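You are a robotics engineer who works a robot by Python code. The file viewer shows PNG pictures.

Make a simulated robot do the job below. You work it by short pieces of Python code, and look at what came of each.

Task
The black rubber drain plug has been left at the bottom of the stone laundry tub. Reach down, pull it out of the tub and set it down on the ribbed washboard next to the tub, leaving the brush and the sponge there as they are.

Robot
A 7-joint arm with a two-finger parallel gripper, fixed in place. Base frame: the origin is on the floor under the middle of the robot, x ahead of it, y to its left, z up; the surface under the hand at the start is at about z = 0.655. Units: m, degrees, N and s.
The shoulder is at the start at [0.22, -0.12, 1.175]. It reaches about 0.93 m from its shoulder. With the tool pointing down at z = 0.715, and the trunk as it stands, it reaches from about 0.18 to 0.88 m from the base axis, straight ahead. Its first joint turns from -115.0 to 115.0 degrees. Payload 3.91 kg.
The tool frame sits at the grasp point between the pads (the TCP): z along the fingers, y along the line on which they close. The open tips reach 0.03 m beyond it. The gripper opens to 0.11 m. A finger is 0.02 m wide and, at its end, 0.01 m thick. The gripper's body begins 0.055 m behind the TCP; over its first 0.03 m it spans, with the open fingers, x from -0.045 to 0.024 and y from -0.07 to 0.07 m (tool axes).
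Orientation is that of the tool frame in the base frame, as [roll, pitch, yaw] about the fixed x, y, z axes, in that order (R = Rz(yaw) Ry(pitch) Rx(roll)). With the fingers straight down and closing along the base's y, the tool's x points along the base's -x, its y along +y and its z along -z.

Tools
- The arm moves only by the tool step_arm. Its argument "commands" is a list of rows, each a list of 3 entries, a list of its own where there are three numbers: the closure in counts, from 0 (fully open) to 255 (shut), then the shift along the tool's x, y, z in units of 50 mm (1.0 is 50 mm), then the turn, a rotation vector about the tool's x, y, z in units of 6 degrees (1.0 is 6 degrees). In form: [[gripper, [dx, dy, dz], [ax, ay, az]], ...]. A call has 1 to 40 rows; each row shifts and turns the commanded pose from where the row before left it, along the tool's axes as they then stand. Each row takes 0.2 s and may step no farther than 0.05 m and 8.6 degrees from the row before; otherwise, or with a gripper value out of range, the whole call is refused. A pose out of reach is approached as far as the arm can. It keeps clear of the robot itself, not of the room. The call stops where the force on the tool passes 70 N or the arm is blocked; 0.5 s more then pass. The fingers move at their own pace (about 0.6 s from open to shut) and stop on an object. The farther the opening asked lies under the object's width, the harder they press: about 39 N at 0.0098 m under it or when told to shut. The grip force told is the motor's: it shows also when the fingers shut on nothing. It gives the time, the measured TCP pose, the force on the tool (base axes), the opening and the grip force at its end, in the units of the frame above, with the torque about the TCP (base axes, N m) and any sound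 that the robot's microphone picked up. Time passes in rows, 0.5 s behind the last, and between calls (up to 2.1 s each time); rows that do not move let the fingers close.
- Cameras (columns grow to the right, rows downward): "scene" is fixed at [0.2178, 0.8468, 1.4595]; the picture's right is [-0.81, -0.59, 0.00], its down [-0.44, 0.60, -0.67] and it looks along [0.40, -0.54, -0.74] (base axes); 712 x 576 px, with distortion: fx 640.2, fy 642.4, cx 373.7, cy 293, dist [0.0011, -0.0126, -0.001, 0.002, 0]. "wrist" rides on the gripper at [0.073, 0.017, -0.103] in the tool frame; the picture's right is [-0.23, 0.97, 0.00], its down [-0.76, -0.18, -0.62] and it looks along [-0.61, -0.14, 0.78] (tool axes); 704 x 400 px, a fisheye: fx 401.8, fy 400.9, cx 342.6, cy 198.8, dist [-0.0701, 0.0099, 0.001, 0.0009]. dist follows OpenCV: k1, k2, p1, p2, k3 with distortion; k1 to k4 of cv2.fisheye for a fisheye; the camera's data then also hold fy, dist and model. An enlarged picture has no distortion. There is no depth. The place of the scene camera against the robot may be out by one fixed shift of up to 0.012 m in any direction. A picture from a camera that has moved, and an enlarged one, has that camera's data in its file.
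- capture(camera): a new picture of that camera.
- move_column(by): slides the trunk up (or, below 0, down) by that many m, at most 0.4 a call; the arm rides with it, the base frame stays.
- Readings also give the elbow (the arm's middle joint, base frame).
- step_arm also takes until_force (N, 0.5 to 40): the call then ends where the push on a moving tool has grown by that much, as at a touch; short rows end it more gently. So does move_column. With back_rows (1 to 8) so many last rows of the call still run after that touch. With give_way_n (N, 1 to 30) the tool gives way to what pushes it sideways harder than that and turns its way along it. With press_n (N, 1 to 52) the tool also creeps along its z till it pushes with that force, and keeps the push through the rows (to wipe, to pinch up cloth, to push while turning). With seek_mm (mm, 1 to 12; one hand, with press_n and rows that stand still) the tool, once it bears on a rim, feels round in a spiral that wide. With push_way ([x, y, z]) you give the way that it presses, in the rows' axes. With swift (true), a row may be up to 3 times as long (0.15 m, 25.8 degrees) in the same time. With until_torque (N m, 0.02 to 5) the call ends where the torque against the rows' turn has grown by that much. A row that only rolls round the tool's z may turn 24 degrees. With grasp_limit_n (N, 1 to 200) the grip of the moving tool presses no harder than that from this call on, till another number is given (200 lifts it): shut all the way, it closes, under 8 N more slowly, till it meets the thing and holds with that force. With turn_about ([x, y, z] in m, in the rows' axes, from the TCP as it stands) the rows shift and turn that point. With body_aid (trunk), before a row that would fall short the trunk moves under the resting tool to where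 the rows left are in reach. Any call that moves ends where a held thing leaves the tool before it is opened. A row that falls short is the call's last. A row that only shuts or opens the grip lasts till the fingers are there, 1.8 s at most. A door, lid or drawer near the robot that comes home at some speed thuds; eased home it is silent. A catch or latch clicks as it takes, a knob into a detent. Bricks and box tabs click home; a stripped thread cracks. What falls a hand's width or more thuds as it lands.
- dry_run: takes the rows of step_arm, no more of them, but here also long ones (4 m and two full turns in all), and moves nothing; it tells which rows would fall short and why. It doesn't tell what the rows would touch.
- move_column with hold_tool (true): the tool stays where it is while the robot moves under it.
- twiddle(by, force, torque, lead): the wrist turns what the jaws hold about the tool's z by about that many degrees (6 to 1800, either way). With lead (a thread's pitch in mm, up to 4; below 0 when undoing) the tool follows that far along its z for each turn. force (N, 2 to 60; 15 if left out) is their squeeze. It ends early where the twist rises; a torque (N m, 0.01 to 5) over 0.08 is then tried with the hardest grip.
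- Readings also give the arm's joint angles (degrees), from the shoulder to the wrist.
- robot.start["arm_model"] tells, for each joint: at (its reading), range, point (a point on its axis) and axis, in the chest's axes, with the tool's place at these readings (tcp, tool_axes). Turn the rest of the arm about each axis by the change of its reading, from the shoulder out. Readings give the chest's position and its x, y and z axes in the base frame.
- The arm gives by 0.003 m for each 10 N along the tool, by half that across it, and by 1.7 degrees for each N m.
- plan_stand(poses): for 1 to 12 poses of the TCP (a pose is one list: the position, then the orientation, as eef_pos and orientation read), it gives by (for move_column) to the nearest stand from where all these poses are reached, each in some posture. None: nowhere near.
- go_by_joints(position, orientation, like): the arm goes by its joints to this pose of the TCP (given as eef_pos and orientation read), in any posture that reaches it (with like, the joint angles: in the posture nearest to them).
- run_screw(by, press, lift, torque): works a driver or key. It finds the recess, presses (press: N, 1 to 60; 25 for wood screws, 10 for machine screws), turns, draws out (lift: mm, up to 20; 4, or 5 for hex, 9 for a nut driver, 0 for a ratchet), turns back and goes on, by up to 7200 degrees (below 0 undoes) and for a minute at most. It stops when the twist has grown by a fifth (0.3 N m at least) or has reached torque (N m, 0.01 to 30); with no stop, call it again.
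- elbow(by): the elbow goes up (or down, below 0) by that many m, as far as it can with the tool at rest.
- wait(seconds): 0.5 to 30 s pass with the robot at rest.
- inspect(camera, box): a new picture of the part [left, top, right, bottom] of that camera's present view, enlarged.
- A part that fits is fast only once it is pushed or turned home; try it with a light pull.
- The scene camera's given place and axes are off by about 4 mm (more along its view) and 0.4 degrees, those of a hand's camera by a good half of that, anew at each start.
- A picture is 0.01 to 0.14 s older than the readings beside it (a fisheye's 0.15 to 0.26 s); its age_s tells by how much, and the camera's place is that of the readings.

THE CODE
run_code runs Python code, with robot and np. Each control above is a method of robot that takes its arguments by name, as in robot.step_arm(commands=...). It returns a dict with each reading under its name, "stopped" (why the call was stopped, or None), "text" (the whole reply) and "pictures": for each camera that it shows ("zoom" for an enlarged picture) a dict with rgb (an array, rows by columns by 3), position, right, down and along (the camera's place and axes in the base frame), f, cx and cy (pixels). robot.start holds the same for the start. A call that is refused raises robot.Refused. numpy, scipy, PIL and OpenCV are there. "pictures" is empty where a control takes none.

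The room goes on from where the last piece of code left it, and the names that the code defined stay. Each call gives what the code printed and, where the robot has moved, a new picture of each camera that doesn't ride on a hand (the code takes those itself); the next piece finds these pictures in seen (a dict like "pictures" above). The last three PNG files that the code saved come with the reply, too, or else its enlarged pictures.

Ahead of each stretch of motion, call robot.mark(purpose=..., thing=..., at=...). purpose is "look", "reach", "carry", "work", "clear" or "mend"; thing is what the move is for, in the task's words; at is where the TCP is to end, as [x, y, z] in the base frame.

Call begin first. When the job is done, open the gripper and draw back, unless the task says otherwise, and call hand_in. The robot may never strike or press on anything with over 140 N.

Request:
begin()

```text
The code runs in /workdir/runs/start0.
clock: 0.0
eef_pos: [0.3023, 0.466, 1.0968]
orientation: [-180.0, 0.0, -179.8]
wrist_force: [-0.3, 0.0, 0.2]
moment: [0.01, 0.03, 0.02]
finger_gap: 0.1099
finger_force: 0.2
joint angles: [-73.0, 41.7, 14.7, 78.9, -11.2, 60.8, 89.6]
elbow: [0.2915, 0.1518, 1.4361]
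trunk travel left (down, up): [-0.75, 0.24]
chest position: [0.2203, 0.0006, 1.1756]
chest axes: [[1.0, 0.0004, -0.0006], [-0.0004, 1.0, -0.0003], [0.0006, 0.0003, 1.0]]
at 0 s; pictures: scene
```

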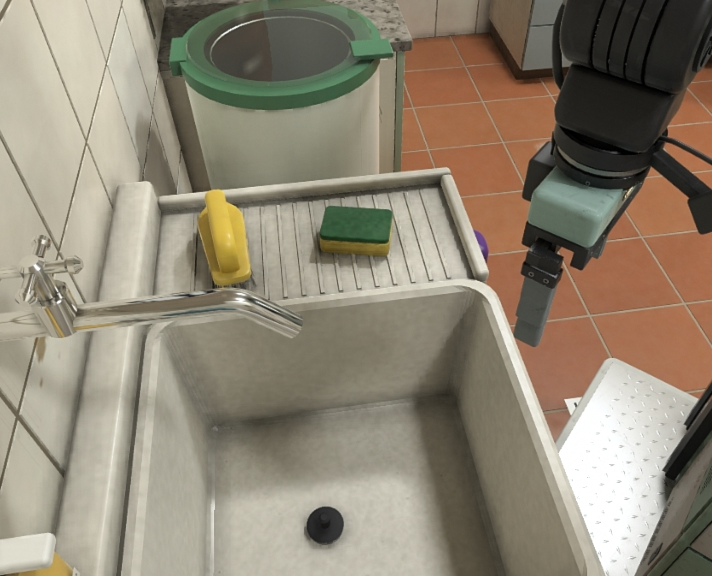

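```python
import json
from PIL import Image
print({k:v for k,v in robot.start.items() if k not in ('pictures','text')})
s=robot.capture(camera='scene'); w=robot.capture(camera='wrist')
for r in (s,w):
    for k,p in r['pictures'].items():
        print(k,{a:b for a,b in p.items() if a!='rgb'})
S0=s['pictures']['scene']; W0=w['pictures']['wrist']
Image.fromarray(W0['rgb']).resize((1408,800),Image.LANCZOS).save('w0.png')
Image.fromarray(S0['rgb']).resize((1424,1152),Image.LANCZOS).save('s0.png')
z=robot.inspect(camera='scene',box=[275,480,375,570]); Z0=z['pictures']['zoom']
print({a:b for a,b in Z0.items() if a!='rgb'},Z0['rgb'].shape)
Image.fromarray(Z0['rgb']).save('z0.png')
```

```text
{'stopped': None, 'clock': 0.0, 'eef_pos': [0.3023, 0.466, 1.0968], 'orientation': [-180.0, 0.0, -179.8], 'wrist_force': [-0.3, 0.0, 0.2], 'moment': [0.01, 0.03, 0.02], 'finger_gap': 0.1099, 'finger_force': 0.2, 'joint angles': [-73.0, 41.7, 14.7, 78.9, -11.2, 60.8, 89.6], 'elbow': [0.2915, 0.1518, 1.4361], 'trunk travel left (down, up)': [-0.75, 0.24], 'chest position': [0.2203, 0.0006, 1.1756], 'chest axes': [[1.0, 0.0004, -0.0006], [-0.0004, 1.0, -0.0003], [0.0006, 0.0003, 1.0]], 'arm_model': {'at': [-73.0, 41.74, 14.72, 78.89, -11.17, 60.79, 89.56], 'range': [[-112.0, 112.0], [-18.0, 155.0], [-147.0, 147.0], [2.0, 147.0], [-164.0, 164.0], [-115.0, 115.0], [-172.0, 172.0]], 'point': [[-0.0006, -0.1204, -0.0997], [-0.0007, -0.1204, 0.0003], [0.0216, -0.0475, 0.0858], [0.0722, 0.1515, 0.2607], [0.0804, 0.2642, 0.2404], [0.0819, 0.4651, 0.1282], [0.0819, 0.4651, 0.0582]], 'axis': [[0.0006, 0.0003, -1.0], [-0.9563, 0.2923, -0.0004], [0.1942, 0.6365, 0.7465], [-0.9804, 0.1014, 0.1687], [0.0063, 0.8729, -0.4878], [-1.0, 0.007, -0.0005], [0.0005, 0.0004, -1.0]], 'slides': [False, False, False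, False, False, False, False], 'tcp': [0.082, 0.4652, -0.0768], 'tool_axes': [[-1.0, -0.0007, -0.0005], [-0.0007, 1.0, 0.0004], [0.0005, 0.0004, -1.0]]}}
scene {'position': array([0.2178, 0.8468, 1.4595]), 'right': array([-0.8059, -0.5921,  0.    ]), 'down': array([-0.4379,  0.596 , -0.6731]), 'along': array([ 0.3985, -0.5424, -0.7396]), 'f': 640.2, 'cx': 373.7, 'cy': 293.0, 'fy': 642.4, 'dist': array([ 0.0011, -0.0126, -0.001 ,  0.002 ,  0.    ]), 'model': 'radial', 'age_s': 0.127}
wrist {'position': array([0.2293, 0.4838, 1.2001]), 'right': array([2.261e-01, 9.741e-01, 1.000e-04]), 'down': array([ 0.7614, -0.1768,  0.6238]), 'along': array([ 0.6076, -0.141 , -0.7816]), 'f': 401.8, 'cx': 342.6, 'cy': 198.8, 'fy': 400.9, 'dist': array([-0.0701,  0.0099,  0.001 ,  0.0009]), 'model': 'fisheye', 'age_s': 0.16}
{'position': array([0.2178, 0.8468, 1.4595]), 'right': array([-0.8059, -0.5921,  0.    ]), 'down': array([-0.4379,  0.596 , -0.6731]), 'along': array([ 0.3985, -0.5424, -0.7396]), 'f': 4097.8, 'cx': 669.4, 'cy': -1194.0, 'age_s': 0.127} (577, 712, 3)
at 0 s; pictures: w0.png, s0.png, z0.png
```

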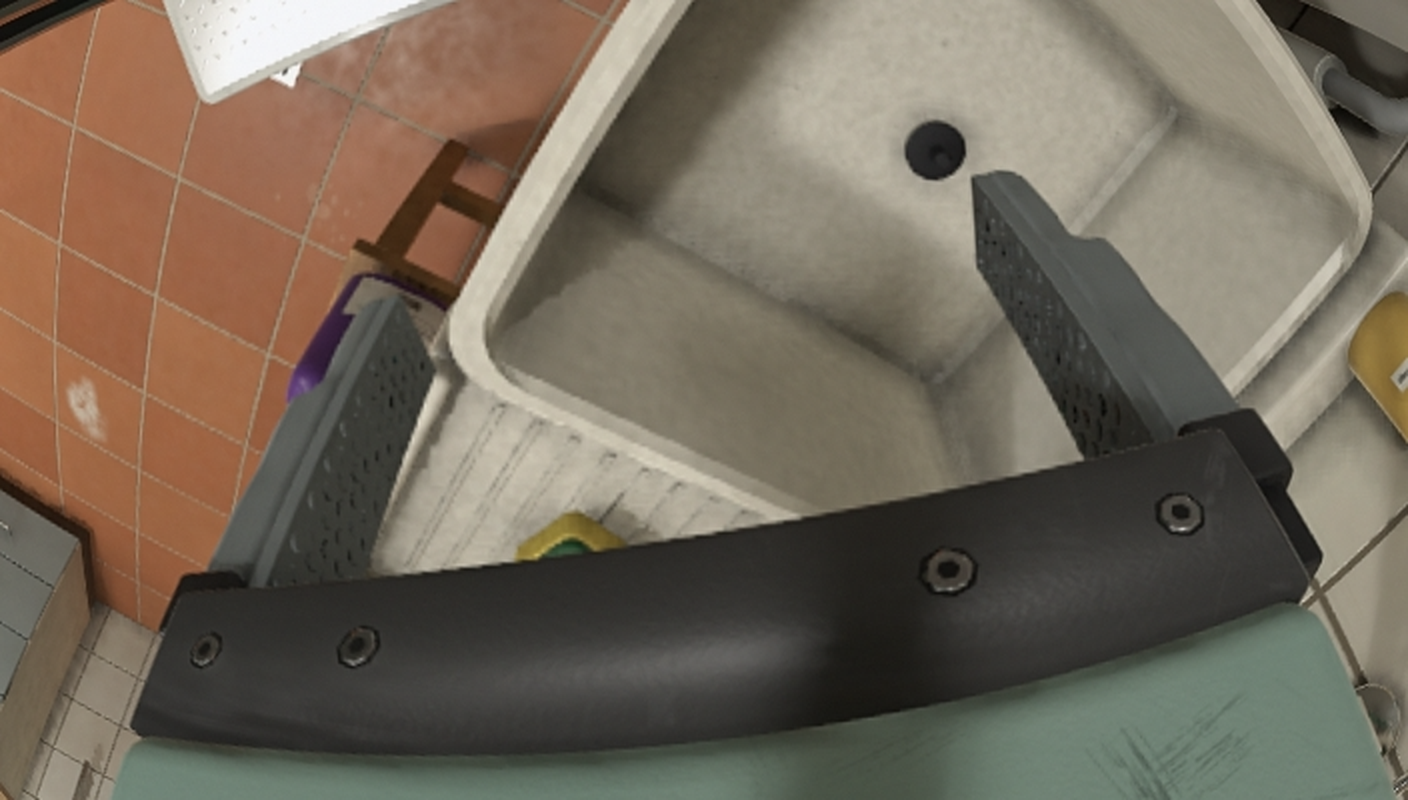

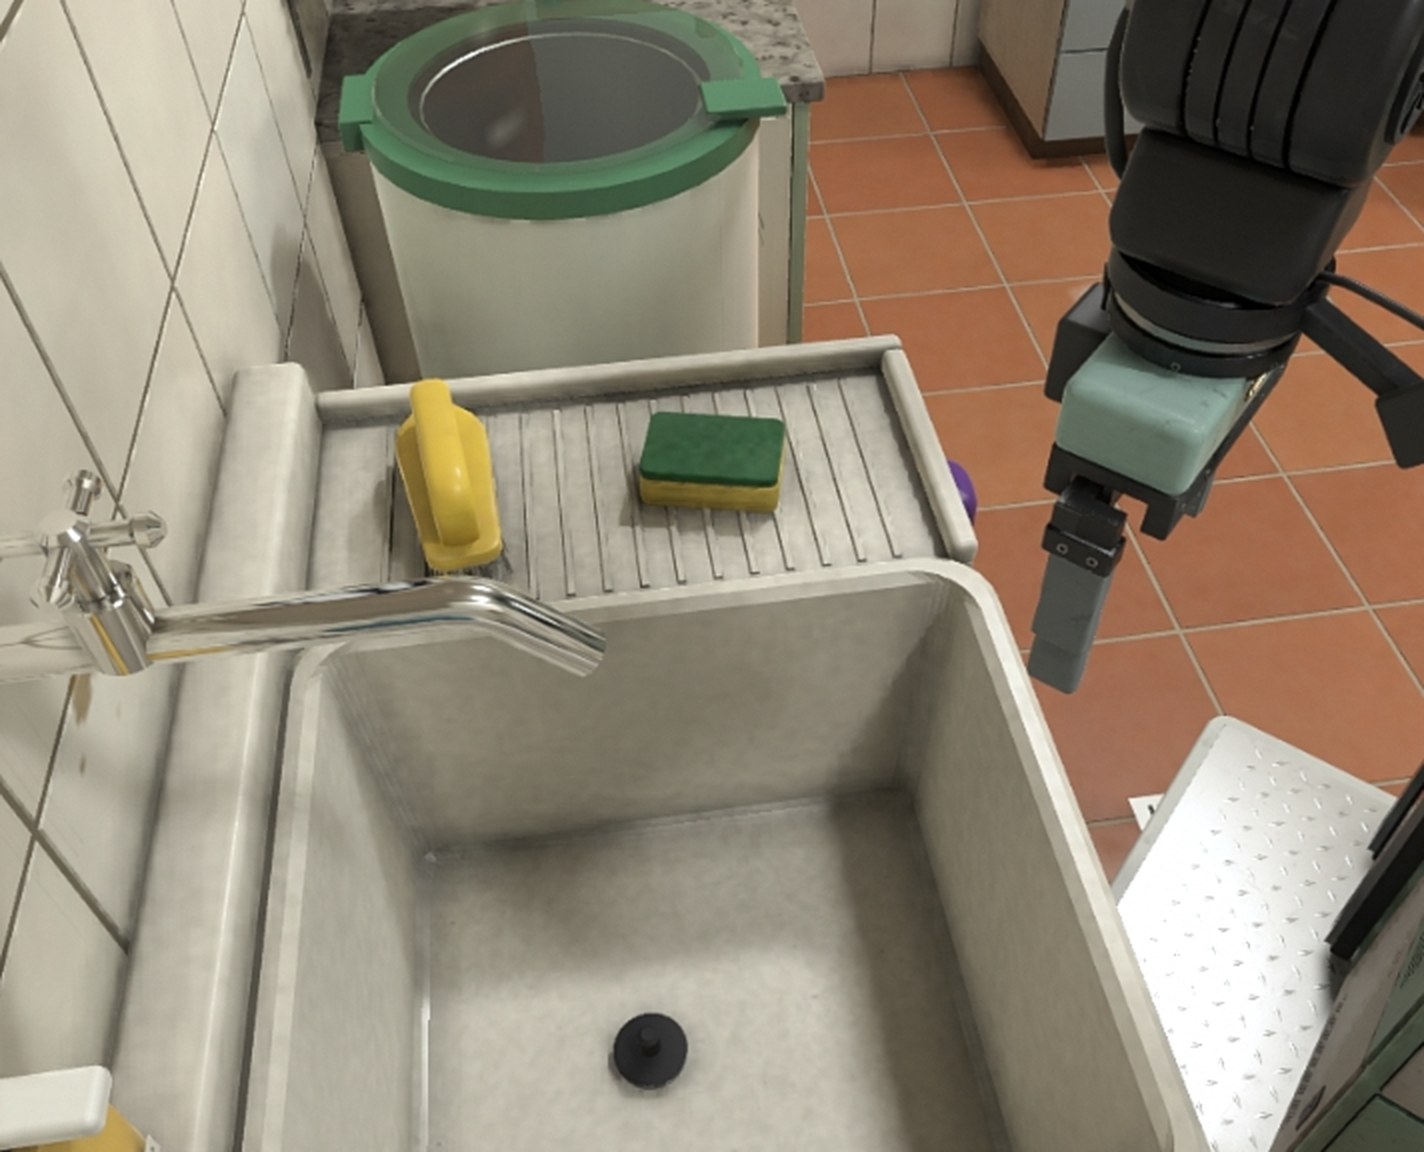

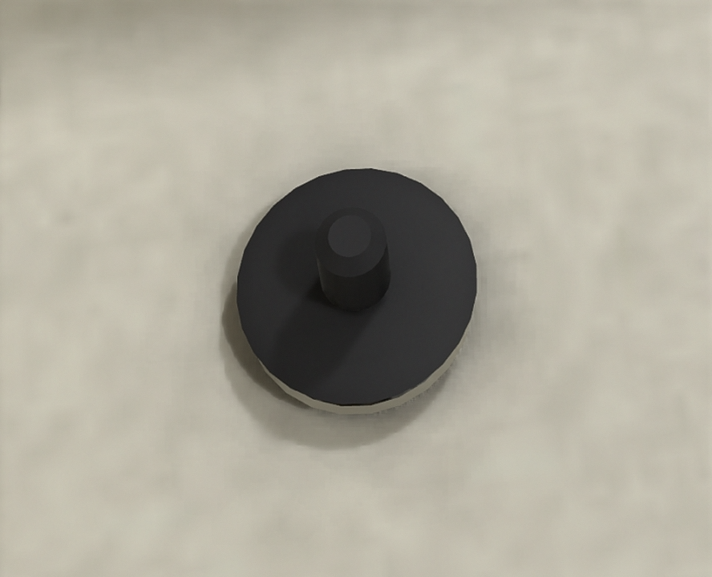

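```python
import cv2
from scipy.spatial.transform import Rotation as Rot
def ray(p,u,v):
    K=np.array([[p['f'],0,p['cx']],[0,p.get('fy',p['f']),p['cy']],[0,0,1.]])
    pt=np.array([[[u,v]]],float)
    if p.get('model')=='fisheye': n=cv2.fisheye.undistortPoints(pt,K,np.array(p['dist'],float))[0,0]
    elif 'dist' in p: n=cv2.undistortPoints(pt,K,np.array(p['dist'],float))[0,0]
    else: n=[(u-p['cx'])/p['f'],(v-p['cy'])/p['f']]
    d=np.array(p['right'])*n[0]+np.array(p['down'])*n[1]+np.array(p['along'])
    return np.array(p['position'],float),d/np.linalg.norm(d)
def tri(*rs):
    A=np.zeros((3,3));b=np.zeros(3)
    for o,d in rs:
        M=np.eye(3)-np.outer(d,d);A+=M;b+=M@o
    X=np.linalg.solve(A,b)
    return X.round(4),[round(float(np.linalg.norm(np.cross(X-o,d))),4) for o,d in rs]
def atz(r,z):
    o,d=r; return (o+d*(z-o[2])/d[2]).round(4)
def proj(p,X):
    X=np.atleast_2d(np.array(X,float))-np.array(p['position'])
    C=np.stack([X@p['right'],X@p['down'],X@p['along']],1)
    K=np.array([[p['f'],0,p['cx']],[0,p.get('fy',p['f']),p['cy']],[0,0,1.]])
    if p.get('model')=='fisheye': return cv2.fisheye.projectPoints(C[None],np.zeros(3),np.zeros(3),K,np.array(p['dist'],float))[0][0]
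    return cv2.projectPoints(C,np.zeros(3),np.zeros(3),K,np.array(p.get('dist',np.zeros(5)),float))[0][:,0]
print('plug',tri(ray(Z0,357,287),ray(W0,467.3,74.7)))
print('floor corner wall/board',tri(ray(S0,215,428),ray(W0,466,190)))
print('floor corner front/board',tri(ray(S0,455,394),ray(W0,288,92)))
print('rim inner corner front/board',tri(ray(S0,475,288),ray(W0,245,178)))
z=robot.inspect(camera='wrist',box=[427,45,507,105]); ZW0=z['pictures']['zoom']; Image.fromarray(ZW0['rgb']).save('zw0.png')
print({a:b for a,b in ZW0.items() if a!='rgb'})
z=robot.inspect(camera='wrist',box=[170,130,420,300]); ZW1=z['pictures']['zoom']; Image.fromarray(ZW1['rgb']).save('zw1.png')
z=robot.inspect(camera='scene',box=[290,160,510,330]); Z1=z['pictures']['zoom']; Image.fromarray(Z1['rgb']).save('z1.png')
```

```text
plug (array([0.4624, 0.6179, 0.661 ]), [0.0004, 0.0004])
floor corner wall/board (array([0.6774, 0.602 , 0.6609]), [0.0006, 0.0006])
floor corner front/board (array([0.4315, 0.3564, 0.6689]), [0.0011, 0.0011])
rim inner corner front/board (array([0.4388, 0.3303, 0.8668]), [0.0006, 0.0006])
{'position': array([0.2293, 0.4838, 1.2001]), 'right': array([2.261e-01, 9.741e-01, 1.000e-04]), 'down': array([ 0.7614, -0.1768,  0.6238]), 'along': array([ 0.6076, -0.141 , -0.7816]), 'f': 2626.2, 'cx': -553.9, 'cy': 1252.4, 'age_s': 0.16}
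at 0 s; pictures: zw0.png, zw1.png, z1.png
```

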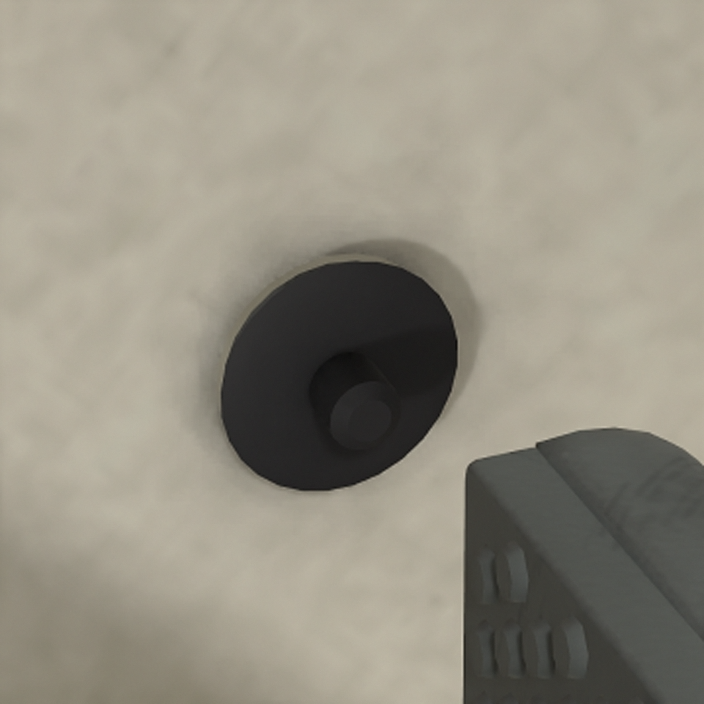

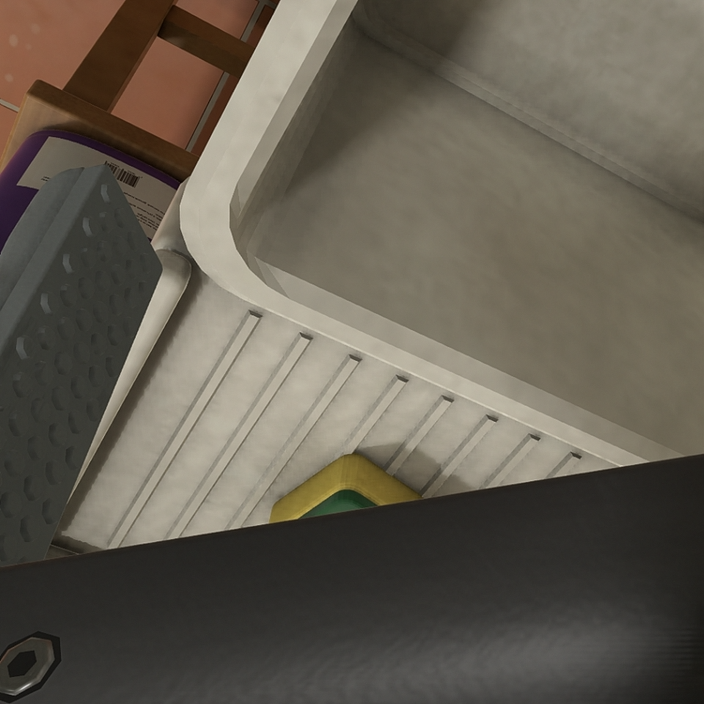

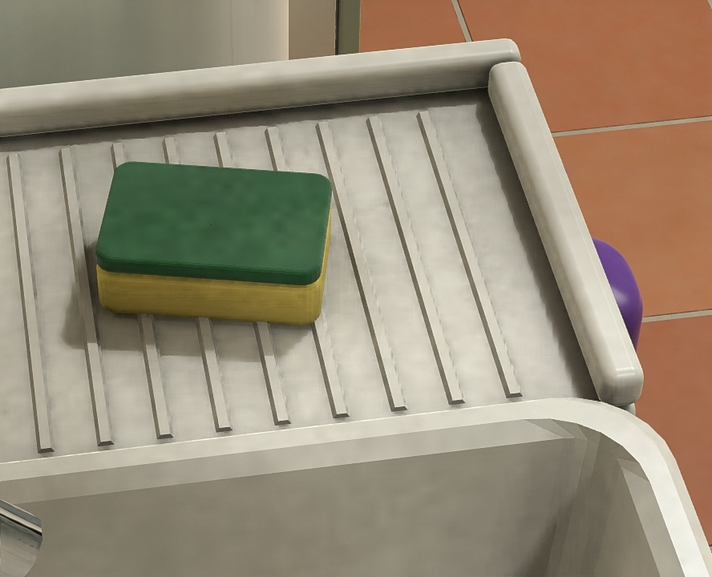

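```python
print('knob top',tri(ray(Z0,350,237),ray(ZW0,368,419)))
print('disc ctr',tri(ray(Z0,357,286),ray(ZW0,339.5,375)))
for z_ in (0.66,):
    print('dia',np.linalg.norm(atz(ray(Z0,237,288),z_)-atz(ray(Z0,477,286),z_)))
print('knob dia',np.linalg.norm(atz(ray(Z0,316,255),.675)-atz(ray(Z0,388,250),.675)))
sr=[(514,394),(457,401),(399,407),(340,414),(282,421),(224,428),(165,435),(105,442),(45,449)]
wr=[(256,315),(305,338),(355,360),(402,380),(447,400),(491,420),(533,439),(574,457)]
ends=[]
for a,b in zip(sr,wr):
    X,e=tri(ray(Z1,*a),ray(ZW1,*b)); ends.append(X); print(X,e)
ends=np.array(ends)
# far end of ribs: scene ray intersect plane of wrist line
def on_line(rs,p,a,b):
    o,d1=ray(p,*a);_,d2=ray(p,*b); n=np.cross(d1,d2)
    o2,d=rs; return (o2+d*((o-o2)@n)/(d@n)).round(4)
print('rib1 far',on_line(ray(Z1,424,113),ZW1,(256,315),(113,545)))
print('rib2 far',on_line(ray(Z1,374,118),ZW1,(305,338),(173,535)))
print('sponge corner bottom',tri(ray(Z1,318,323),ray(ZW1,353,453)))
z=robot.inspect(camera='scene',box=[0,220,320,380]); Z2=z['pictures']['zoom']; Image.fromarray(Z2['rgb']).save('z2.png')
z=robot.inspect(camera='wrist',box=[540,200,704,400]); ZW2=z['pictures']['zoom']; Image.fromarray(ZW2['rgb']).save('zw2.png')
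z=robot.inspect(camera='scene',box=[150,160,370,330]); Z3=z['pictures']['zoom']; Image.fromarray(Z3['rgb']).save('z3.png')
```

```text
knob top (array([0.4623, 0.6184, 0.6872]), [0.0002, 0.0002])
disc ctr (array([0.4619, 0.6187, 0.6647]), [0.0, 0.0])
dia 0.04766015106984037
knob dia 0.014046351839534735
[0.4842 0.3172 0.8484] [0.0009, 0.0009]
[0.5011 0.334  0.8485] [0.0013, 0.0013]
[0.5173 0.3522 0.8503] [0.0012, 0.0012]
[0.5346 0.3691 0.8497] [0.0011, 0.0011]
[0.5511 0.3862 0.8499] [0.0012, 0.0012]
[0.5672 0.4036 0.851 ] [0.0015, 0.0015]
[0.584  0.4204 0.851 ] [0.0016, 0.0016]
[0.6011 0.4373 0.8507] [0.0017, 0.0017]
rib1 far [0.6133 0.188  0.8479]
rib2 far [0.6295 0.2057 0.8487]
sponge corner bottom (array([0.5697, 0.3352, 0.8549]), [0.0019, 0.0019])
at 0 s; pictures: z2.png, zw2.png, z3.png
```

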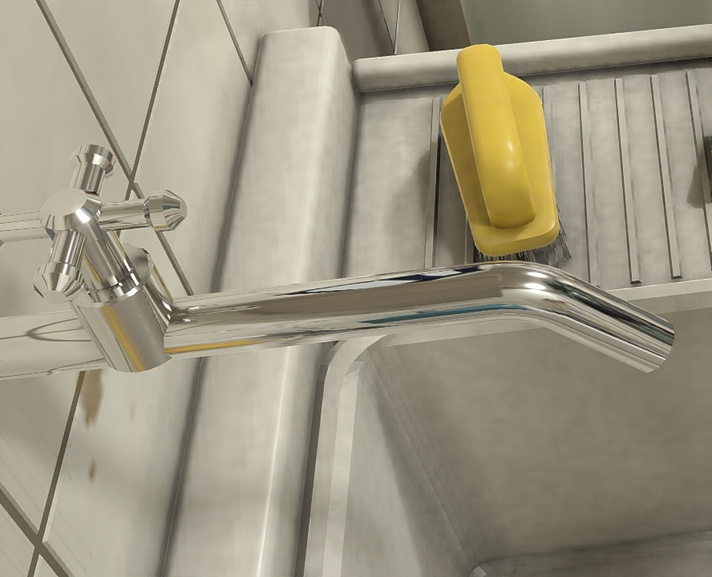

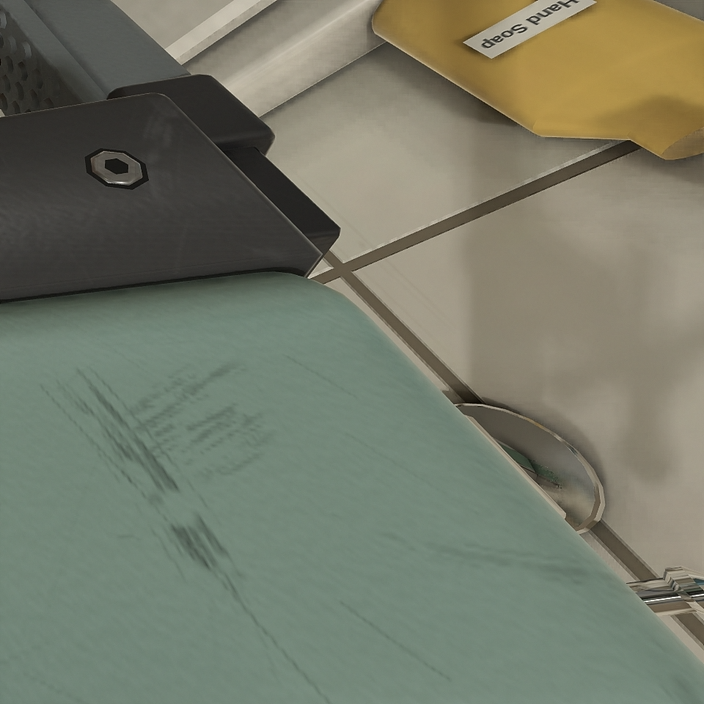

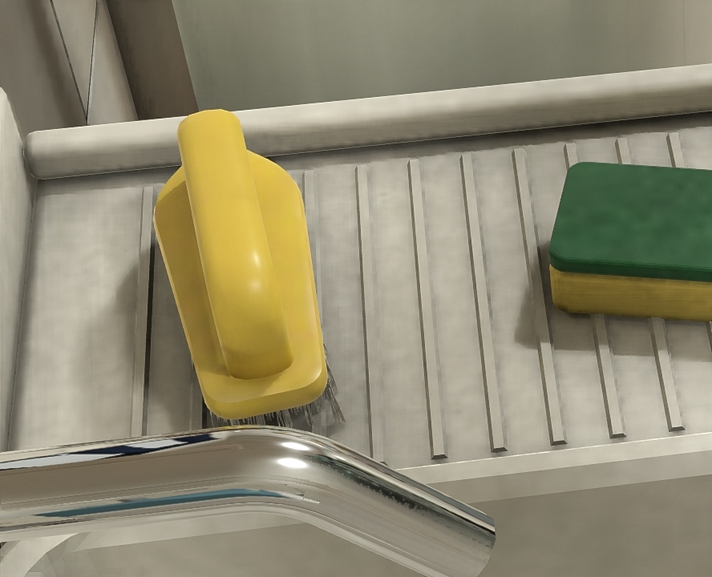

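```python
U=np.array([0.700,0.714,0]);U/=np.linalg.norm(U);V=np.array([U[1],-U[0],0])
def tf(X): X=np.array(X); return np.array([X@U,X@V,X[2]]).round(3)
print('plug',tf([.462,.6185,.665]),'tcp',tf([0.3023, 0.466, 1.0968]),'shoulder',tf([.22,-.12,1.175]))
zr=0.868
for n,p,uv in [('front outer',S0,(580,520)),('front inner',S0,(562,520)),('back inner',S0,(142,500)),('back outer',S0,(128,500)),('side inner',S0,(380,298)),('side outer',S0,(380,289)),
  ('w front outer',W0,(280,60)),('w front inner',W0,(300,60)),('w far side inner',W0,(635,35)),('w far side outer',W0,(650,35)),('w back inner',W0,(645,160))]:
    print(n,tf(atz(ray(p,*uv),zr)))
for uv in [(586,55),(466,190),(288,92)]: print('floor',tf(atz(ray(W0,*uv),.657)))
print('ledge');
for z_ in (.89,.91,.93): print(tf(atz(ray(S0,88,370),z_)),tf(atz(ray(ZW2,330,80),z_)))
def atplane(r,N,c):
    o,d=r; return o+d*(c-o@N)/(d@N)
for c in (.98,1.0,1.02): print('flange',tf(atplane(ray(ZW2,520,475),U,c)))
for c in (-.13,-.11,-.09,-.07):
    print(c,'tip',tf(atplane(ray(S0,298,327),V,c)),'bend',tf(atplane(ray(S0,236,300),V,c)),'body',tf(atplane(ray(S0,55,318),V,c)),'handle',tf(atplane(ray(S0,32,265),V,c)))
print('sponge')
for uv in [(318,323),(100,310)]: print(tf(atz(ray(Z1,*uv),.851)))
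for uv in [(322,275),(97,262),(120,162),(331,177)]: print(tf(atz(ray(Z1,*uv),.882)))
print('brush')
for uv in [(345,420),(215,425)]: print(tf(atz(ray(Z3,*uv),.851)))
for uv in [(328,385),(302,190),(155,210)]: print(tf(atz(ray(Z3,*uv),.885)))
print('ribs'); print(np.array([tf(e) for e in ends]))
for uv in [(439,456),(414,161),(360,166),(378,462)]: print(tf(atz(ray(Z3,*uv),.851)))
for uv in [(600,400),(490,95)]: print('lip',tf(atz(ray(Z1,*uv),.851)))
```

```text
plug [ 0.765 -0.103  0.665] tcp [ 0.544 -0.11   1.097] shoulder [0.068 0.241 1.175]
front outer [ 0.525 -0.223  0.868]
front inner [ 0.542 -0.22   0.868]
back inner [ 0.936 -0.136  0.868]
back outer [ 0.949 -0.134  0.868]
side inner [0.664 0.085 0.868]
side outer [0.662 0.099 0.868]
w front outer [ 0.517 -0.052  0.868]
w front inner [ 0.532 -0.061  0.868]
w far side inner [ 0.789 -0.292  0.868]
w far side outer [ 0.807 -0.309  0.868]
w back inner [ 0.94  -0.204  0.868]
floor [ 0.912 -0.262  0.657]
floor [0.907 0.065 0.657]
floor [0.558 0.065 0.657]
ledge
[0.999 0.013 0.89 ] [ 1.024 -0.184  0.89 ]
[ 0.99  -0.003  0.91 ] [ 0.99  -0.184  0.91 ]
[ 0.982 -0.019  0.93 ] [ 0.957 -0.183  0.93 ]
flange [ 0.98  -0.109  1.109]
flange [ 1.    -0.106  1.105]
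flange [ 1.02  -0.103  1.101]
-0.13 tip [ 0.764 -0.13   1.09 ] bend [ 0.804 -0.13   1.127] body [ 0.924 -0.13   1.131] handle [ 0.92 -0.13  1.18]
-0.11 tip [ 0.765 -0.11   1.066] bend [ 0.807 -0.11   1.106] body [ 0.935 -0.11   1.109] handle [ 0.931 -0.11   1.162]
-0.09 tip [ 0.765 -0.09   1.042] bend [ 0.81  -0.09   1.084] body [ 0.946 -0.09   1.088] handle [ 0.942 -0.09   1.144]
-0.07 tip [ 0.766 -0.07   1.018] bend [ 0.813 -0.07   1.062] body [ 0.957 -0.07   1.067] handle [ 0.952 -0.07   1.126]
sponge
[0.638 0.173 0.851]
[0.727 0.196 0.851]
[0.637 0.17  0.882]
[0.727 0.192 0.882]
[0.71  0.253 0.882]
[0.623 0.229 0.882]
brush
[0.816 0.146 0.851]
[0.868 0.152 0.851]
[0.819 0.133 0.885]
[0.826 0.25  0.885]
[0.887 0.247 0.885]
ribs
[[0.565 0.124 0.848]
 [0.589 0.124 0.848]
 [0.614 0.123 0.85 ]
 [0.638 0.123 0.85 ]
 [0.662 0.123 0.85 ]
 [0.685 0.122 0.851]
 [0.709 0.123 0.851]
 [0.733 0.123 0.851]]
[0.78  0.12  0.851]
[0.779 0.303 0.851]
[0.803 0.303 0.851]
[0.804 0.121 0.851]
lip [0.533 0.111 0.851]
lip [0.531 0.311 0.851]
at 0 s; pictures: none, as the robot has not moved
```

```python
from scipy.optimize import least_squares
AM=robot.start['arm_model']; q0=np.array(AM['at']); PT=np.array(AM['point']); AX=np.array(AM['axis']); AX/=np.linalg.norm(AX,axis=1)[:,None]
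CH=np.array(robot.start['chest position'])
def fk(q,dz=0):
    R=np.eye(3);t=np.zeros(3);pts=[]
    for i in range(7):
        pts.append(R@PT[i]+t)
        Ri=Rot.from_rotvec(AX[i]*np.radians(q[i]-q0[i])).as_matrix()
        t=R@(PT[i]-Ri@PT[i])+t; R=R@Ri
    off=CH+[0,0,dz]
    return R@np.array(AM['tcp'])+t+off,R@np.array(AM['tool_axes']).T,np.array(pts)+off
def ik(P,Rm,qs,dz):
    q=np.array(qs,float)
    def f(q):
        p,R,_=fk(q,dz); return np.r_[p-P,0.3*Rot.from_matrix(R@Rm.T).as_rotvec()]
    for _ in range(40):
        e=f(q)
        if np.linalg.norm(e)<1e-5: break
        J=np.array([(f(q+np.eye(7)[i]*.01)-e)/.01 for i in range(7)]).T
        dq=-J.T@np.linalg.solve(J@J.T+1e-9*np.eye(6),e); q+=dq*min(1,8/np.abs(dq).max())
    return q,np.linalg.norm(f(q))
def bf(u,v,z): return U*u+V*v+np.array([0,0,z])
def ori(head,tilt):
    return Rot.from_euler('z',head,degrees=True).as_matrix()@Rot.from_euler('y',-tilt,degrees=True).as_matrix()@np.diag([-1.,1,-1])
def eul(R): return Rot.from_matrix(R).as_euler('xyz',degrees=True)
def seg(a,b,n=30): return np.linspace(a,b,n)
RIM=np.vstack([seg(bf(u,-.3,.868),bf(u,.1,.868),80) for u in (.518,.538,.937)]+[seg(bf(.52,v,.868),bf(.95,v,.868),80) for v in (.085,.1,-.292)])
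TAP=np.vstack([seg(bf(.765,-.103,1.057),bf(.808,-.103,1.098)),seg(bf(.808,-.103,1.098),bf(1.0,-.103,1.1))])
from scipy.spatial.distance import cdist
def clear(q,dz):
    p,R,pts=fk(q,dz)
    fa=np.vstack([seg(pts[5],pts[4]),seg(pts[4],pts[3])]); hand=seg(pts[5],p-R[:,2]*.085)
    body=np.array([p+R@[x,y,z] for x in np.linspace(-.045,.024,4) for y in np.linspace(-.07,.07,8) for z in (-.055,-.07,-.085,-.11)])
    cam=(p+R@[.08,.017,-.11])[None]; tip=(p+R[:,2]*.03)[None]
    d=lambda A,B: round(float(cdist(A,B).min()),3)
    return dict(fa_rim=d(fa,RIM),hand_rim=d(hand,RIM),body_rim=d(body,RIM),cam_rim=d(cam,RIM),tip_rim=d(tip,RIM),arm_tap=d(np.vstack([fa,hand]),TAP),body_tap=d(body,TAP))
KN=np.array([.462,.6186,.673])
for head in (72,85,100):
  for tilt in (24,28,32):
    for dz in (-.12,-.16,-.22):
        Rm=ori(head,tilt); P=KN-Rm[:,2]*.026
        q,e=ik(P,Rm,[-72,85,8,45,0,30,10],dz)
        print(head,tilt,dz,q.round(0),round(e,4),clear(q,dz))
Rm=ori(75,28); P=KN-Rm[:,2]*.026
print(robot.plan_stand(poses=[list(map(float,np.r_[P,eul(Rm)]))])['text'])
z=robot.inspect(camera='scene',box=[470,0,712,360]); Image.fromarray(z['pictures']['zoom']['rgb']).save('z4.png')
```

```text
72 24 -0.12 [-71.  86.   4.  39.  -6.  31.   2.] 0.0 {'fa_rim': 0.101, 'hand_rim': 0.144, 'body_rim': 0.122, 'cam_rim': 0.147, 'tip_rim': 0.262, 'arm_tap': 0.196, 'body_tap': 0.242}
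72 24 -0.16 [-70.  80.   4.  44.  -6.  32.   3.] 0.0 {'fa_rim': 0.1, 'hand_rim': 0.144, 'body_rim': 0.122, 'cam_rim': 0.147, 'tip_rim': 0.262, 'arm_tap': 0.196, 'body_tap': 0.242}
72 24 -0.22 [-70.  73.   4.  49.  -6.  34.   3.] 0.0 {'fa_rim': 0.096, 'hand_rim': 0.144, 'body_rim': 0.122, 'cam_rim': 0.147, 'tip_rim': 0.262, 'arm_tap': 0.196, 'body_tap': 0.242}
72 28 -0.12 [-71.  83.   3.  46.  -6.  23.   3.] 0.0 {'fa_rim': 0.095, 'hand_rim': 0.13, 'body_rim': 0.123, 'cam_rim': 0.15, 'tip_rim': 0.261, 'arm_tap': 0.208, 'body_tap': 0.244}
72 28 -0.16 [-70.  78.   3.  51.  -6.  23.   3.] 0.0 {'fa_rim': 0.094, 'hand_rim': 0.13, 'body_rim': 0.123, 'cam_rim': 0.15, 'tip_rim': 0.261, 'arm_tap': 0.208, 'body_tap': 0.244}
72 28 -0.22 [-70.  71.   4.  55.  -6.  26.   3.] 0.0 {'fa_rim': 0.09, 'hand_rim': 0.13, 'body_rim': 0.123, 'cam_rim': 0.15, 'tip_rim': 0.261, 'arm_tap': 0.209, 'body_tap': 0.244}
72 32 -0.12 [-71.  82.   2.  52.  -6.  15.   4.] 0.0 {'fa_rim': 0.087, 'hand_rim': 0.118, 'body_rim': 0.122, 'cam_rim': 0.154, 'tip_rim': 0.261, 'arm_tap': 0.221, 'body_tap': 0.247}
72 32 -0.16 [-71.  76.   3.  56.  -6.  16.   4.] 0.0 {'fa_rim': 0.085, 'hand_rim': 0.118, 'body_rim': 0.122, 'cam_rim': 0.154, 'tip_rim': 0.261, 'arm_tap': 0.221, 'body_tap': 0.247}
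72 32 -0.22 [-70.  69.   3.  61.  -6.  18.   4.] 0.0 {'fa_rim': 0.081, 'hand_rim': 0.118, 'body_rim': 0.122, 'cam_rim': 0.154, 'tip_rim': 0.261, 'arm_tap': 0.223, 'body_tap': 0.247}
85 24 -0.12 [-66.  87.  13.  37.  -8.  33. -15.] 0.0 {'fa_rim': 0.105, 'hand_rim': 0.129, 'body_rim': 0.117, 'cam_rim': 0.156, 'tip_rim': 0.262, 'arm_tap': 0.196, 'body_tap': 0.242}
85 24 -0.16 [-66.  81.  12.  43.  -8.  34. -14.] 0.0 {'fa_rim': 0.105, 'hand_rim': 0.129, 'body_rim': 0.117, 'cam_rim': 0.156, 'tip_rim': 0.262, 'arm_tap': 0.196, 'body_tap': 0.242}
85 24 -0.22 [-65.  74.  13.  48.  -8.  36. -13.] 0.0 {'fa_rim': 0.101, 'hand_rim': 0.129, 'body_rim': 0.117, 'cam_rim': 0.156, 'tip_rim': 0.262, 'arm_tap': 0.197, 'body_tap': 0.242}
85 28 -0.12 [-65.  85.  14.  44.  -8.  25. -15.] 0.0 {'fa_rim': 0.103, 'hand_rim': 0.12, 'body_rim': 0.118, 'cam_rim': 0.159, 'tip_rim': 0.262, 'arm_tap': 0.209, 'body_tap': 0.244}
85 28 -0.16 [-64.  79.  14.  49.  -8.  25. -15.] 0.0 {'fa_rim': 0.102, 'hand_rim': 0.12, 'body_rim': 0.118, 'cam_rim': 0.159, 'tip_rim': 0.262, 'arm_tap': 0.209, 'body_tap': 0.244}
85 28 -0.22 [-64.  72.  14.  54.  -8.  28. -14.] 0.0 {'fa_rim': 0.097, 'hand_rim': 0.12, 'body_rim': 0.118, 'cam_rim': 0.159, 'tip_rim': 0.262, 'arm_tap': 0.21, 'body_tap': 0.244}
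85 32 -0.12 [-63.  83.  15.  50.  -9.  17. -16.] 0.0 {'fa_rim': 0.094, 'hand_rim': 0.11, 'body_rim': 0.119, 'cam_rim': 0.163, 'tip_rim': 0.261, 'arm_tap': 0.222, 'body_tap': 0.247}
85 32 -0.16 [-63.  78.  15.  55.  -9.  18. -15.] 0.0 {'fa_rim': 0.093, 'hand_rim': 0.11, 'body_rim': 0.119, 'cam_rim': 0.163, 'tip_rim': 0.261, 'arm_tap': 0.222, 'body_tap': 0.247}
85 32 -0.22 [-62.  71.  15.  59.  -9.  21. -14.] 0.0 {'fa_rim': 0.091, 'hand_rim': 0.11, 'body_rim': 0.119, 'cam_rim': 0.163, 'tip_rim': 0.261, 'arm_tap': 0.224, 'body_tap': 0.247}
100 24 -0.12 [-63.  91.  21.  28.  -9.  41. -35.] 0.0 {'fa_rim': 0.093, 'hand_rim': 0.113, 'body_rim': 0.117, 'cam_rim': 0.139, 'tip_rim': 0.262, 'arm_tap': 0.197, 'body_tap': 0.242}
100 24 -0.16 [-62.  85.  21.  36.  -9.  40. -33.] 0.0 {'fa_rim': 0.093, 'hand_rim': 0.113, 'body_rim': 0.117, 'cam_rim': 0.139, 'tip_rim': 0.262, 'arm_tap': 0.197, 'body_tap': 0.242}
100 24 -0.22 [-61.  77.  21.  42.  -9.  42. -32.] 0.0 {'fa_rim': 0.089, 'hand_rim': 0.113, 'body_rim': 0.117, 'cam_rim': 0.139, 'tip_rim': 0.262, 'arm_tap': 0.197, 'body_tap': 0.242}
100 28 -0.12 [-60.  89.  24.  37. -10.  33. -37.] 0.0 {'fa_rim': 0.082, 'hand_rim': 0.1, 'body_rim': 0.116, 'cam_rim': 0.143, 'tip_rim': 0.262, 'arm_tap': 0.21, 'body_tap': 0.244}
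100 28 -0.16 [-59.  83.  24.  43. -10.  33. -35.] 0.0 {'fa_rim': 0.081, 'hand_rim': 0.1, 'body_rim': 0.116, 'cam_rim': 0.143, 'tip_rim': 0.262, 'arm_tap': 0.21, 'body_tap': 0.244}
100 28 -0.22 [-58.  76.  24.  48. -10.  35. -33.] 0.0 {'fa_rim': 0.078, 'hand_rim': 0.1, 'body_rim': 0.116, 'cam_rim': 0.143, 'tip_rim': 0.262, 'arm_tap': 0.21, 'body_tap': 0.244}
100 32 -0.12 [-57.  88.  28.  43. -11.  26. -38.] 0.0 {'fa_rim': 0.069, 'hand_rim': 0.089, 'body_rim': 0.117, 'cam_rim': 0.148, 'tip_rim': 0.262, 'arm_tap': 0.224, 'body_tap': 0.247}
100 32 -0.16 [-56.  82.  28.  49. -11.  27. -36.] 0.0 {'fa_rim': 0.068, 'hand_rim': 0.089, 'body_rim': 0.117, 'cam_rim': 0.148, 'tip_rim': 0.262, 'arm_tap': 0.224, 'body_tap': 0.247}
100 32 -0.22 [-56.  75.  27.  54. -11.  29. -34.] 0.0 {'fa_rim': 0.066, 'hand_rim': 0.089, 'body_rim': 0.117, 'cam_rim': 0.148, 'tip_rim': 0.262, 'arm_tap': 0.224, 'body_tap': 0.247}
by: -0.3
at 0 s; pictures: scene, z4.png
```

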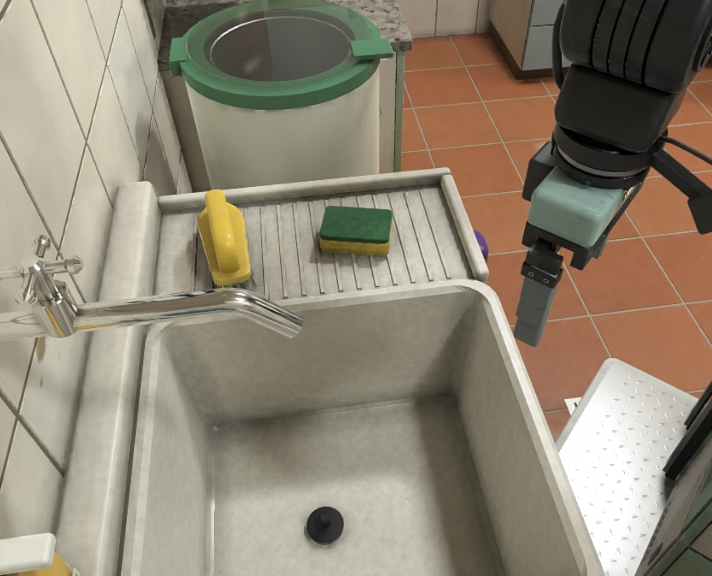

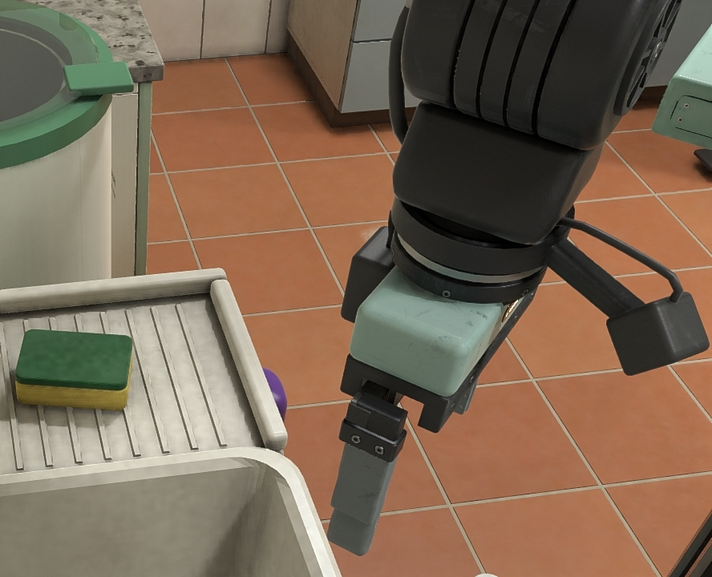

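```python
def pose(P,Rm): return list(map(float,np.r_[P,eul(Rm)]))
for head in (60,72,85,95):
  out=[]
  for tilt in (20,24,28,32,36,40):
    Rm=ori(head,tilt); P=KN-Rm[:,2]*.026
    out.append((tilt,robot.plan_stand(poses=[pose(P,Rm)]).get('by')))
  print(head,out)
Pc=np.array(robot.start['eef_pos']); Rc=Rot.from_euler('xyz',robot.start['orientation'],degrees=True).as_matrix()
def row(Pa,Ra,Pb,Rb,g): return [int(g),list(map(float,Ra.T@(Pb-Pa)/.05)),list(map(float,np.degrees(Rot.from_matrix(Ra.T@Rb).as_rotvec())/6))]
Rm=ori(80,26); P=KN-Rm[:,2]*.026
for dz in (.12,.16,.22,.26,.3):
    P1=bf(.67,-.07,.86+dz)
    r=robot.dry_run(commands=[row(Pc,Rc,P1,Rm,100),row(P1,Rm,P+[0,0,dz],Rm,100)])
    print(dz,r['text'])
```

```text
60 [(20, None), (24, -0.3), (28, -0.3), (32, -0.3), (36, -0.3), (40, -0.3)]
72 [(20, None), (24, -0.3), (28, -0.3), (32, -0.3), (36, -0.3), (40, -0.3)]
85 [(20, None), (24, -0.3), (28, -0.3), (32, -0.3), (36, -0.3), (40, -0.3)]
95 [(20, None), (24, None), (28, -0.3), (32, -0.3), (36, -0.3), (40, -0.3)]
0.12 every row is in reach
0.16 every row is in reach
0.22 every row is in reach
0.26 every row is in reach
0.3 every row is in reach
at 0 s; pictures: scene
```

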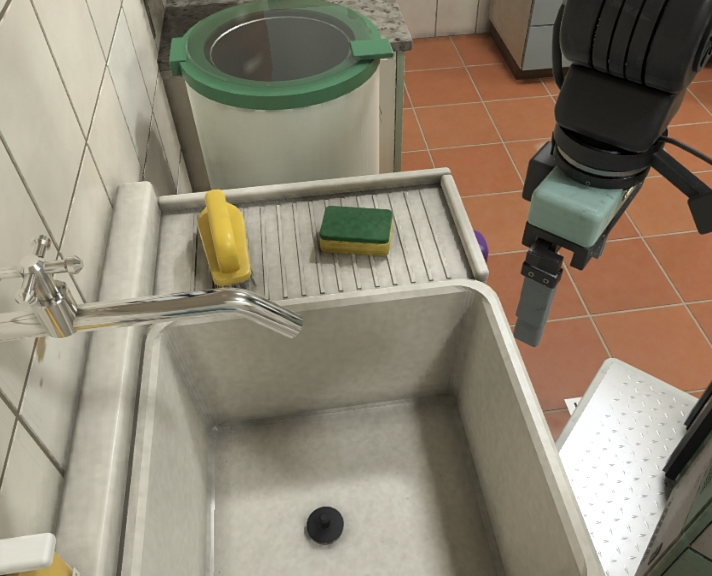

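```python
from scipy.interpolate import PchipInterpolator, CubicSpline
def path(wps,vmax=.035,wmax=7.,ease=True):
    # wps: list of (P, head, tilt) -> smooth list of (P,R)
    A=np.array([np.r_[p,h,t] for p,h,t in wps])
    def cost(D): return np.maximum(np.linalg.norm(D[:,:3],axis=1)/vmax,np.linalg.norm(D[:,3:],axis=1)/wmax)
    s=np.r_[0,np.cumsum(cost(np.diff(A,axis=0)))]
    F=PchipInterpolator(s,A)(np.linspace(0,s[-1],600)); c=np.r_[0,np.cumsum(cost(np.diff(F,axis=0)))]
    n=int(np.ceil(c[-1]+2)); wts=np.minimum(1,np.minimum(np.arange(1,n+1),np.arange(n,0,-1))/3.)
    cs=np.cumsum(wts)/wts.sum()*c[-1]
    G=np.stack([np.interp(cs,c,F[:,i]) for i in range(5)],1)
    return [(g[:3],ori(g[3],g[4])) for g in G]
def rows(Pa,Ra,pl,g):
    out=[]
    for i,(P,Rm) in enumerate(pl):
        out.append(row(Pa,Ra,P,Rm,g[i] if hasattr(g,'__len__') else g)); Pa,Ra=P,Rm
    return out
def sim(pl,q,dz):
    for P,Rm in pl:
        q,e=ik(P,Rm,q,dz); print(tf(P),q.round(0),round(e,4),list(clear(q,dz).values()))
    return q
HEAD,TILT=80,26; RG=ori(HEAD,TILT); PG=KN-RG[:,2]*.026
DZ=-.15
PRE=PG+np.array([0,0,.03])-RG[:,2]*.03
pl=path([(Pc+[0,0,DZ],0,0),(bf(.645,-.06,.925),66,20),(bf(.69,-.06,.84),HEAD,TILT),(PRE,HEAD,TILT)])
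print(list(clear(q0,DZ).keys()))
q=sim(pl,q0,DZ)
print('out')
PP=bf(.577,.18,.851+.018)-ori(70,TILT)[:,2]*.026
pl2=path([(PG,HEAD,TILT),(PG+[0,0,.04],HEAD,TILT),(bf(.68,-.03,.9),HEAD,TILT),(bf(.62,.07,.96),76,TILT),(PP+[0,0,.04],70,TILT),(PP,70,TILT)])
q=sim(pl2,q,DZ)
```

```text
['fa_rim', 'hand_rim', 'body_rim', 'cam_rim', 'tip_rim', 'arm_tap', 'body_tap']
[ 0.546 -0.108  0.947] [-73.  42.  15.  79. -12.  61.  88.] 0.0 [0.284, 0.164, 0.134, 0.189, 0.05, 0.219, 0.141]
[ 0.551 -0.104  0.947] [-72.  42.  15.  79. -14.  60.  84.] 0.0 [0.284, 0.164, 0.133, 0.188, 0.051, 0.217, 0.141]
[ 0.558 -0.098  0.946] [-72.  42.  16.  79. -16.  60.  78.] 0.0 [0.283, 0.164, 0.132, 0.185, 0.053, 0.212, 0.141]
[ 0.566 -0.093  0.945] [-71.  42.  17.  79. -19.  59.  72.] 0.0 [0.282, 0.164, 0.13, 0.182, 0.057, 0.207, 0.142]
[ 0.575 -0.087  0.944] [-70.  42.  18.  80. -21.  57.  67.] 0.0 [0.28, 0.163, 0.128, 0.177, 0.062, 0.202, 0.143]
[ 0.585 -0.082  0.943] [-68.  42.  18.  81. -23.  55.  61.] 0.0 [0.277, 0.162, 0.125, 0.172, 0.069, 0.196, 0.143]
[ 0.596 -0.077  0.94 ] [-67.  42.  19.  81. -26.  52.  55.] 0.0 [0.274, 0.161, 0.123, 0.166, 0.077, 0.19, 0.141]
[ 0.607 -0.073  0.938] [-65.  42.  20.  82. -28.  49.  49.] 0.0 [0.27, 0.16, 0.122, 0.159, 0.086, 0.184, 0.137]
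[ 0.62  -0.068  0.934] [-63.  43.  22.  83. -30.  45.  43.] 0.0 [0.265, 0.159, 0.118, 0.151, 0.097, 0.177, 0.132]
[ 0.633 -0.064  0.93 ] [-61.  43.  23.  83. -31.  42.  37.] 0.0 [0.259, 0.159, 0.113, 0.142, 0.109, 0.171, 0.126]
[ 0.647 -0.06   0.924] [-58.  45.  25.  84. -33.  38.  30.] 0.0 [0.252, 0.158, 0.109, 0.132, 0.122, 0.164, 0.12]
[ 0.662 -0.057  0.901] [-56.  48.  27.  84. -35.  33.  24.] 0.0 [0.228, 0.146, 0.091, 0.104, 0.134, 0.165, 0.12]
[ 0.676 -0.057  0.869] [-54.  52.  27.  83. -37.  28.  19.] 0.0 [0.198, 0.133, 0.072, 0.073, 0.151, 0.17, 0.126]
[ 0.691 -0.06   0.838] [-54.  56.  27.  79. -39.  26.  17.] 0.0 [0.173, 0.131, 0.062, 0.056, 0.163, 0.173, 0.137]
[ 0.708 -0.067  0.808] [-55.  62.  27.  74. -39.  26.  16.] 0.0 [0.157, 0.131, 0.061, 0.062, 0.181, 0.169, 0.15]
[ 0.727 -0.077  0.78 ] [-56.  68.  27.  66. -39.  28.  14.] 0.0 [0.147, 0.132, 0.064, 0.083, 0.204, 0.165, 0.168]
[ 0.739 -0.085  0.762] [-57.  72.  28.  60. -39.  29.  12.] 0.0 [0.14, 0.135, 0.075, 0.101, 0.221, 0.165, 0.181]
[ 0.745 -0.089  0.753] [-58.  74.  28.  57. -39.  31.  11.] 0.0 [0.137, 0.137, 0.081, 0.111, 0.23, 0.165, 0.188]
out
[ 0.756 -0.097  0.708] [-60.  82.  29.  47. -39.  32.   8.] 0.0 [0.11, 0.133, 0.111, 0.146, 0.253, 0.194, 0.232]
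[ 0.756 -0.097  0.73 ] [-59.  79.  29.  49. -39.  32.   8.] 0.0 [0.124, 0.139, 0.098, 0.132, 0.237, 0.175, 0.209]
[ 0.753 -0.094  0.764] [-58.  75.  30.  53. -39.  33.   9.] 0.0 [0.146, 0.145, 0.084, 0.113, 0.217, 0.151, 0.176]
[ 0.743 -0.086  0.796] [-57.  69.  30.  60. -38.  33.  11.] 0.0 [0.164, 0.146, 0.076, 0.097, 0.205, 0.14, 0.147]
[ 0.73  -0.075  0.825] [-55.  64.  30.  66. -38.  32.  12.] 0.0 [0.179, 0.143, 0.073, 0.086, 0.182, 0.142, 0.125]
[ 0.715 -0.062  0.852] [-53.  59.  30.  73. -38.  31.  13.] 0.0 [0.194, 0.139, 0.067, 0.083, 0.16, 0.148, 0.113]
[ 0.697 -0.046  0.877] [-51.  54.  31.  79. -37.  30.  14.] 0.0 [0.21, 0.14, 0.068, 0.089, 0.14, 0.158, 0.113]
[ 0.68  -0.03   0.901] [-48.  49.  32.  85. -36.  29.  14.] 0.0 [0.226, 0.144, 0.078, 0.102, 0.122, 0.17, 0.124]
[ 0.663 -0.009  0.922] [-45.  44.  33.  90. -35.  29.  13.] 0.0 [0.242, 0.149, 0.094, 0.119, 0.105, 0.185, 0.138]
[0.649 0.016 0.941] [-41.  40.  35.  95. -34.  28.  13.] 0.0 [0.258, 0.157, 0.111, 0.136, 0.089, 0.207, 0.153]
[0.634 0.043 0.955] [-37.  36.  37.  99. -33.  27.  12.] 0.0 [0.271, 0.164, 0.126, 0.15, 0.077, 0.234, 0.175]
[0.619 0.073 0.96 ] [-32.  33.  38. 104. -31.  25.  10.] 0.0 [0.277, 0.169, 0.131, 0.157, 0.068, 0.265, 0.201]
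[0.603 0.103 0.958] [-28.  31.  39. 109. -30.  23.   9.] 0.0 [0.278, 0.168, 0.129, 0.163, 0.063, 0.297, 0.229]
[0.589 0.134 0.954] [-23.  29.  39. 113. -30.  21.   8.] 0.0 [0.28, 0.17, 0.125, 0.172, 0.065, 0.33, 0.258]
[0.576 0.164 0.947] [-18.  27.  40. 117. -29.  18.   6.] 0.0 [0.283, 0.175, 0.12, 0.184, 0.078, 0.362, 0.287]
[0.567 0.185 0.926] [-18.  28.  37. 120. -31.  14.   6.] 0.0 [0.274, 0.168, 0.107, 0.183, 0.085, 0.386, 0.31]
[0.567 0.185 0.904] [-22.  30.  32. 121. -33.  10.   9.] 0.0 [0.254, 0.15, 0.087, 0.169, 0.08, 0.39, 0.315]
[0.567 0.185 0.892] [-24.  31.  30. 121. -34.   8.   9.] 0.0 [0.244, 0.142, 0.078, 0.163, 0.079, 0.392, 0.318]
at 0 s; pictures: none, as the robot has not moved
```

```python
def cur(r): return np.array(r['eef_pos']),Rot.from_euler('xyz',r['orientation'],degrees=True).as_matrix()
robot.mark(purpose='reach',thing='black rubber drain plug',at=[float(x) for x in PG.round(3)])
r=robot.move_column(by=DZ); print(r['text'])
assert not r['stopped']
Pc,Rc=cur(r)
pl=path([(Pc,0,0),(bf(.66,-.065,.92),66,20),(bf(.71,-.07,.84),HEAD,TILT),(PRE,HEAD,TILT)])
g=np.minimum(150,np.linspace(15,260,len(pl))).astype(int)
cmd=rows(Pc,Rc,pl,g)
d=robot.dry_run(commands=cmd); print(d['text'])
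assert 'every row is in reach' in d['text']
r=robot.step_arm(commands=cmd); print(r['text'])
print(clear(np.array(r['joint angles']),r['chest position'][2]-CH[2]))
W1=robot.capture(camera='wrist')['pictures']['wrist']
Image.fromarray(W1['rgb']).resize((1408,800),Image.LANCZOS).save('w1.png')
c=proj(W1,KN)[0]; print(c)
ZW3=robot.inspect(camera='wrist',box=[int(c[0]-80),max(0,int(c[1]-80)),int(c[0]+80),int(c[1]+80)])['pictures']['zoom']; Image.fromarray(ZW3['rgb']).save('zw3.png')
```

```text
clock: 2.5
eef_pos: [0.3057, 0.4656, 0.9478]
orientation: [-180.0, -0.1, -179.8]
wrist_force: [0.0, 0.5, 0.7]
moment: [0.04, 0.01, 0.03]
finger_gap: 0.1099
finger_force: 0.0
joint angles: [-73.0, 41.7, 14.7, 78.9, -11.1, 60.8, 89.5]
elbow: [0.2934, 0.15, 1.2848]
trunk travel left (down, up): [-0.6, 0.39]
chest position: [0.2208, -0.0013, 1.0266]
chest axes: [[1.0, 0.0, -0.0006], [0.0, 1.0, -0.0003], [0.0006, 0.0003, 1.0]]
every row is in reach
clock: 7.1
eef_pos: [0.4537, 0.5951, 0.7533]
orientation: [179.9, 26.1, -99.9]
wrist_force: [-0.1, -0.4, -0.3]
moment: [0.0, -0.02, -0.03]
finger_gap: 0.0449
finger_force: 0.0
joint angles: [-59.1, 73.1, 26.5, 57.5, -36.9, 29.7, 10.5]
elbow: [0.3982, 0.2092, 1.1053]
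joints allow a turn about the tool's z of: [210.0, -190.0]
trunk travel left (down, up): [-0.6, 0.39]
chest position: [0.221, -0.0012, 1.0265]
chest axes: [[1.0, 0.0, -0.0008], [0.0, 1.0, -0.0005], [0.0008, 0.0005, 1.0]]
{'fa_rim': 0.141, 'hand_rim': 0.142, 'body_rim': 0.084, 'cam_rim': 0.106, 'tip_rim': 0.23, 'arm_tap': 0.163, 'body_tap': 0.185}
[328.1264095   60.22978855]
at 7 s; pictures: scene, w1.png, zw3.png
```

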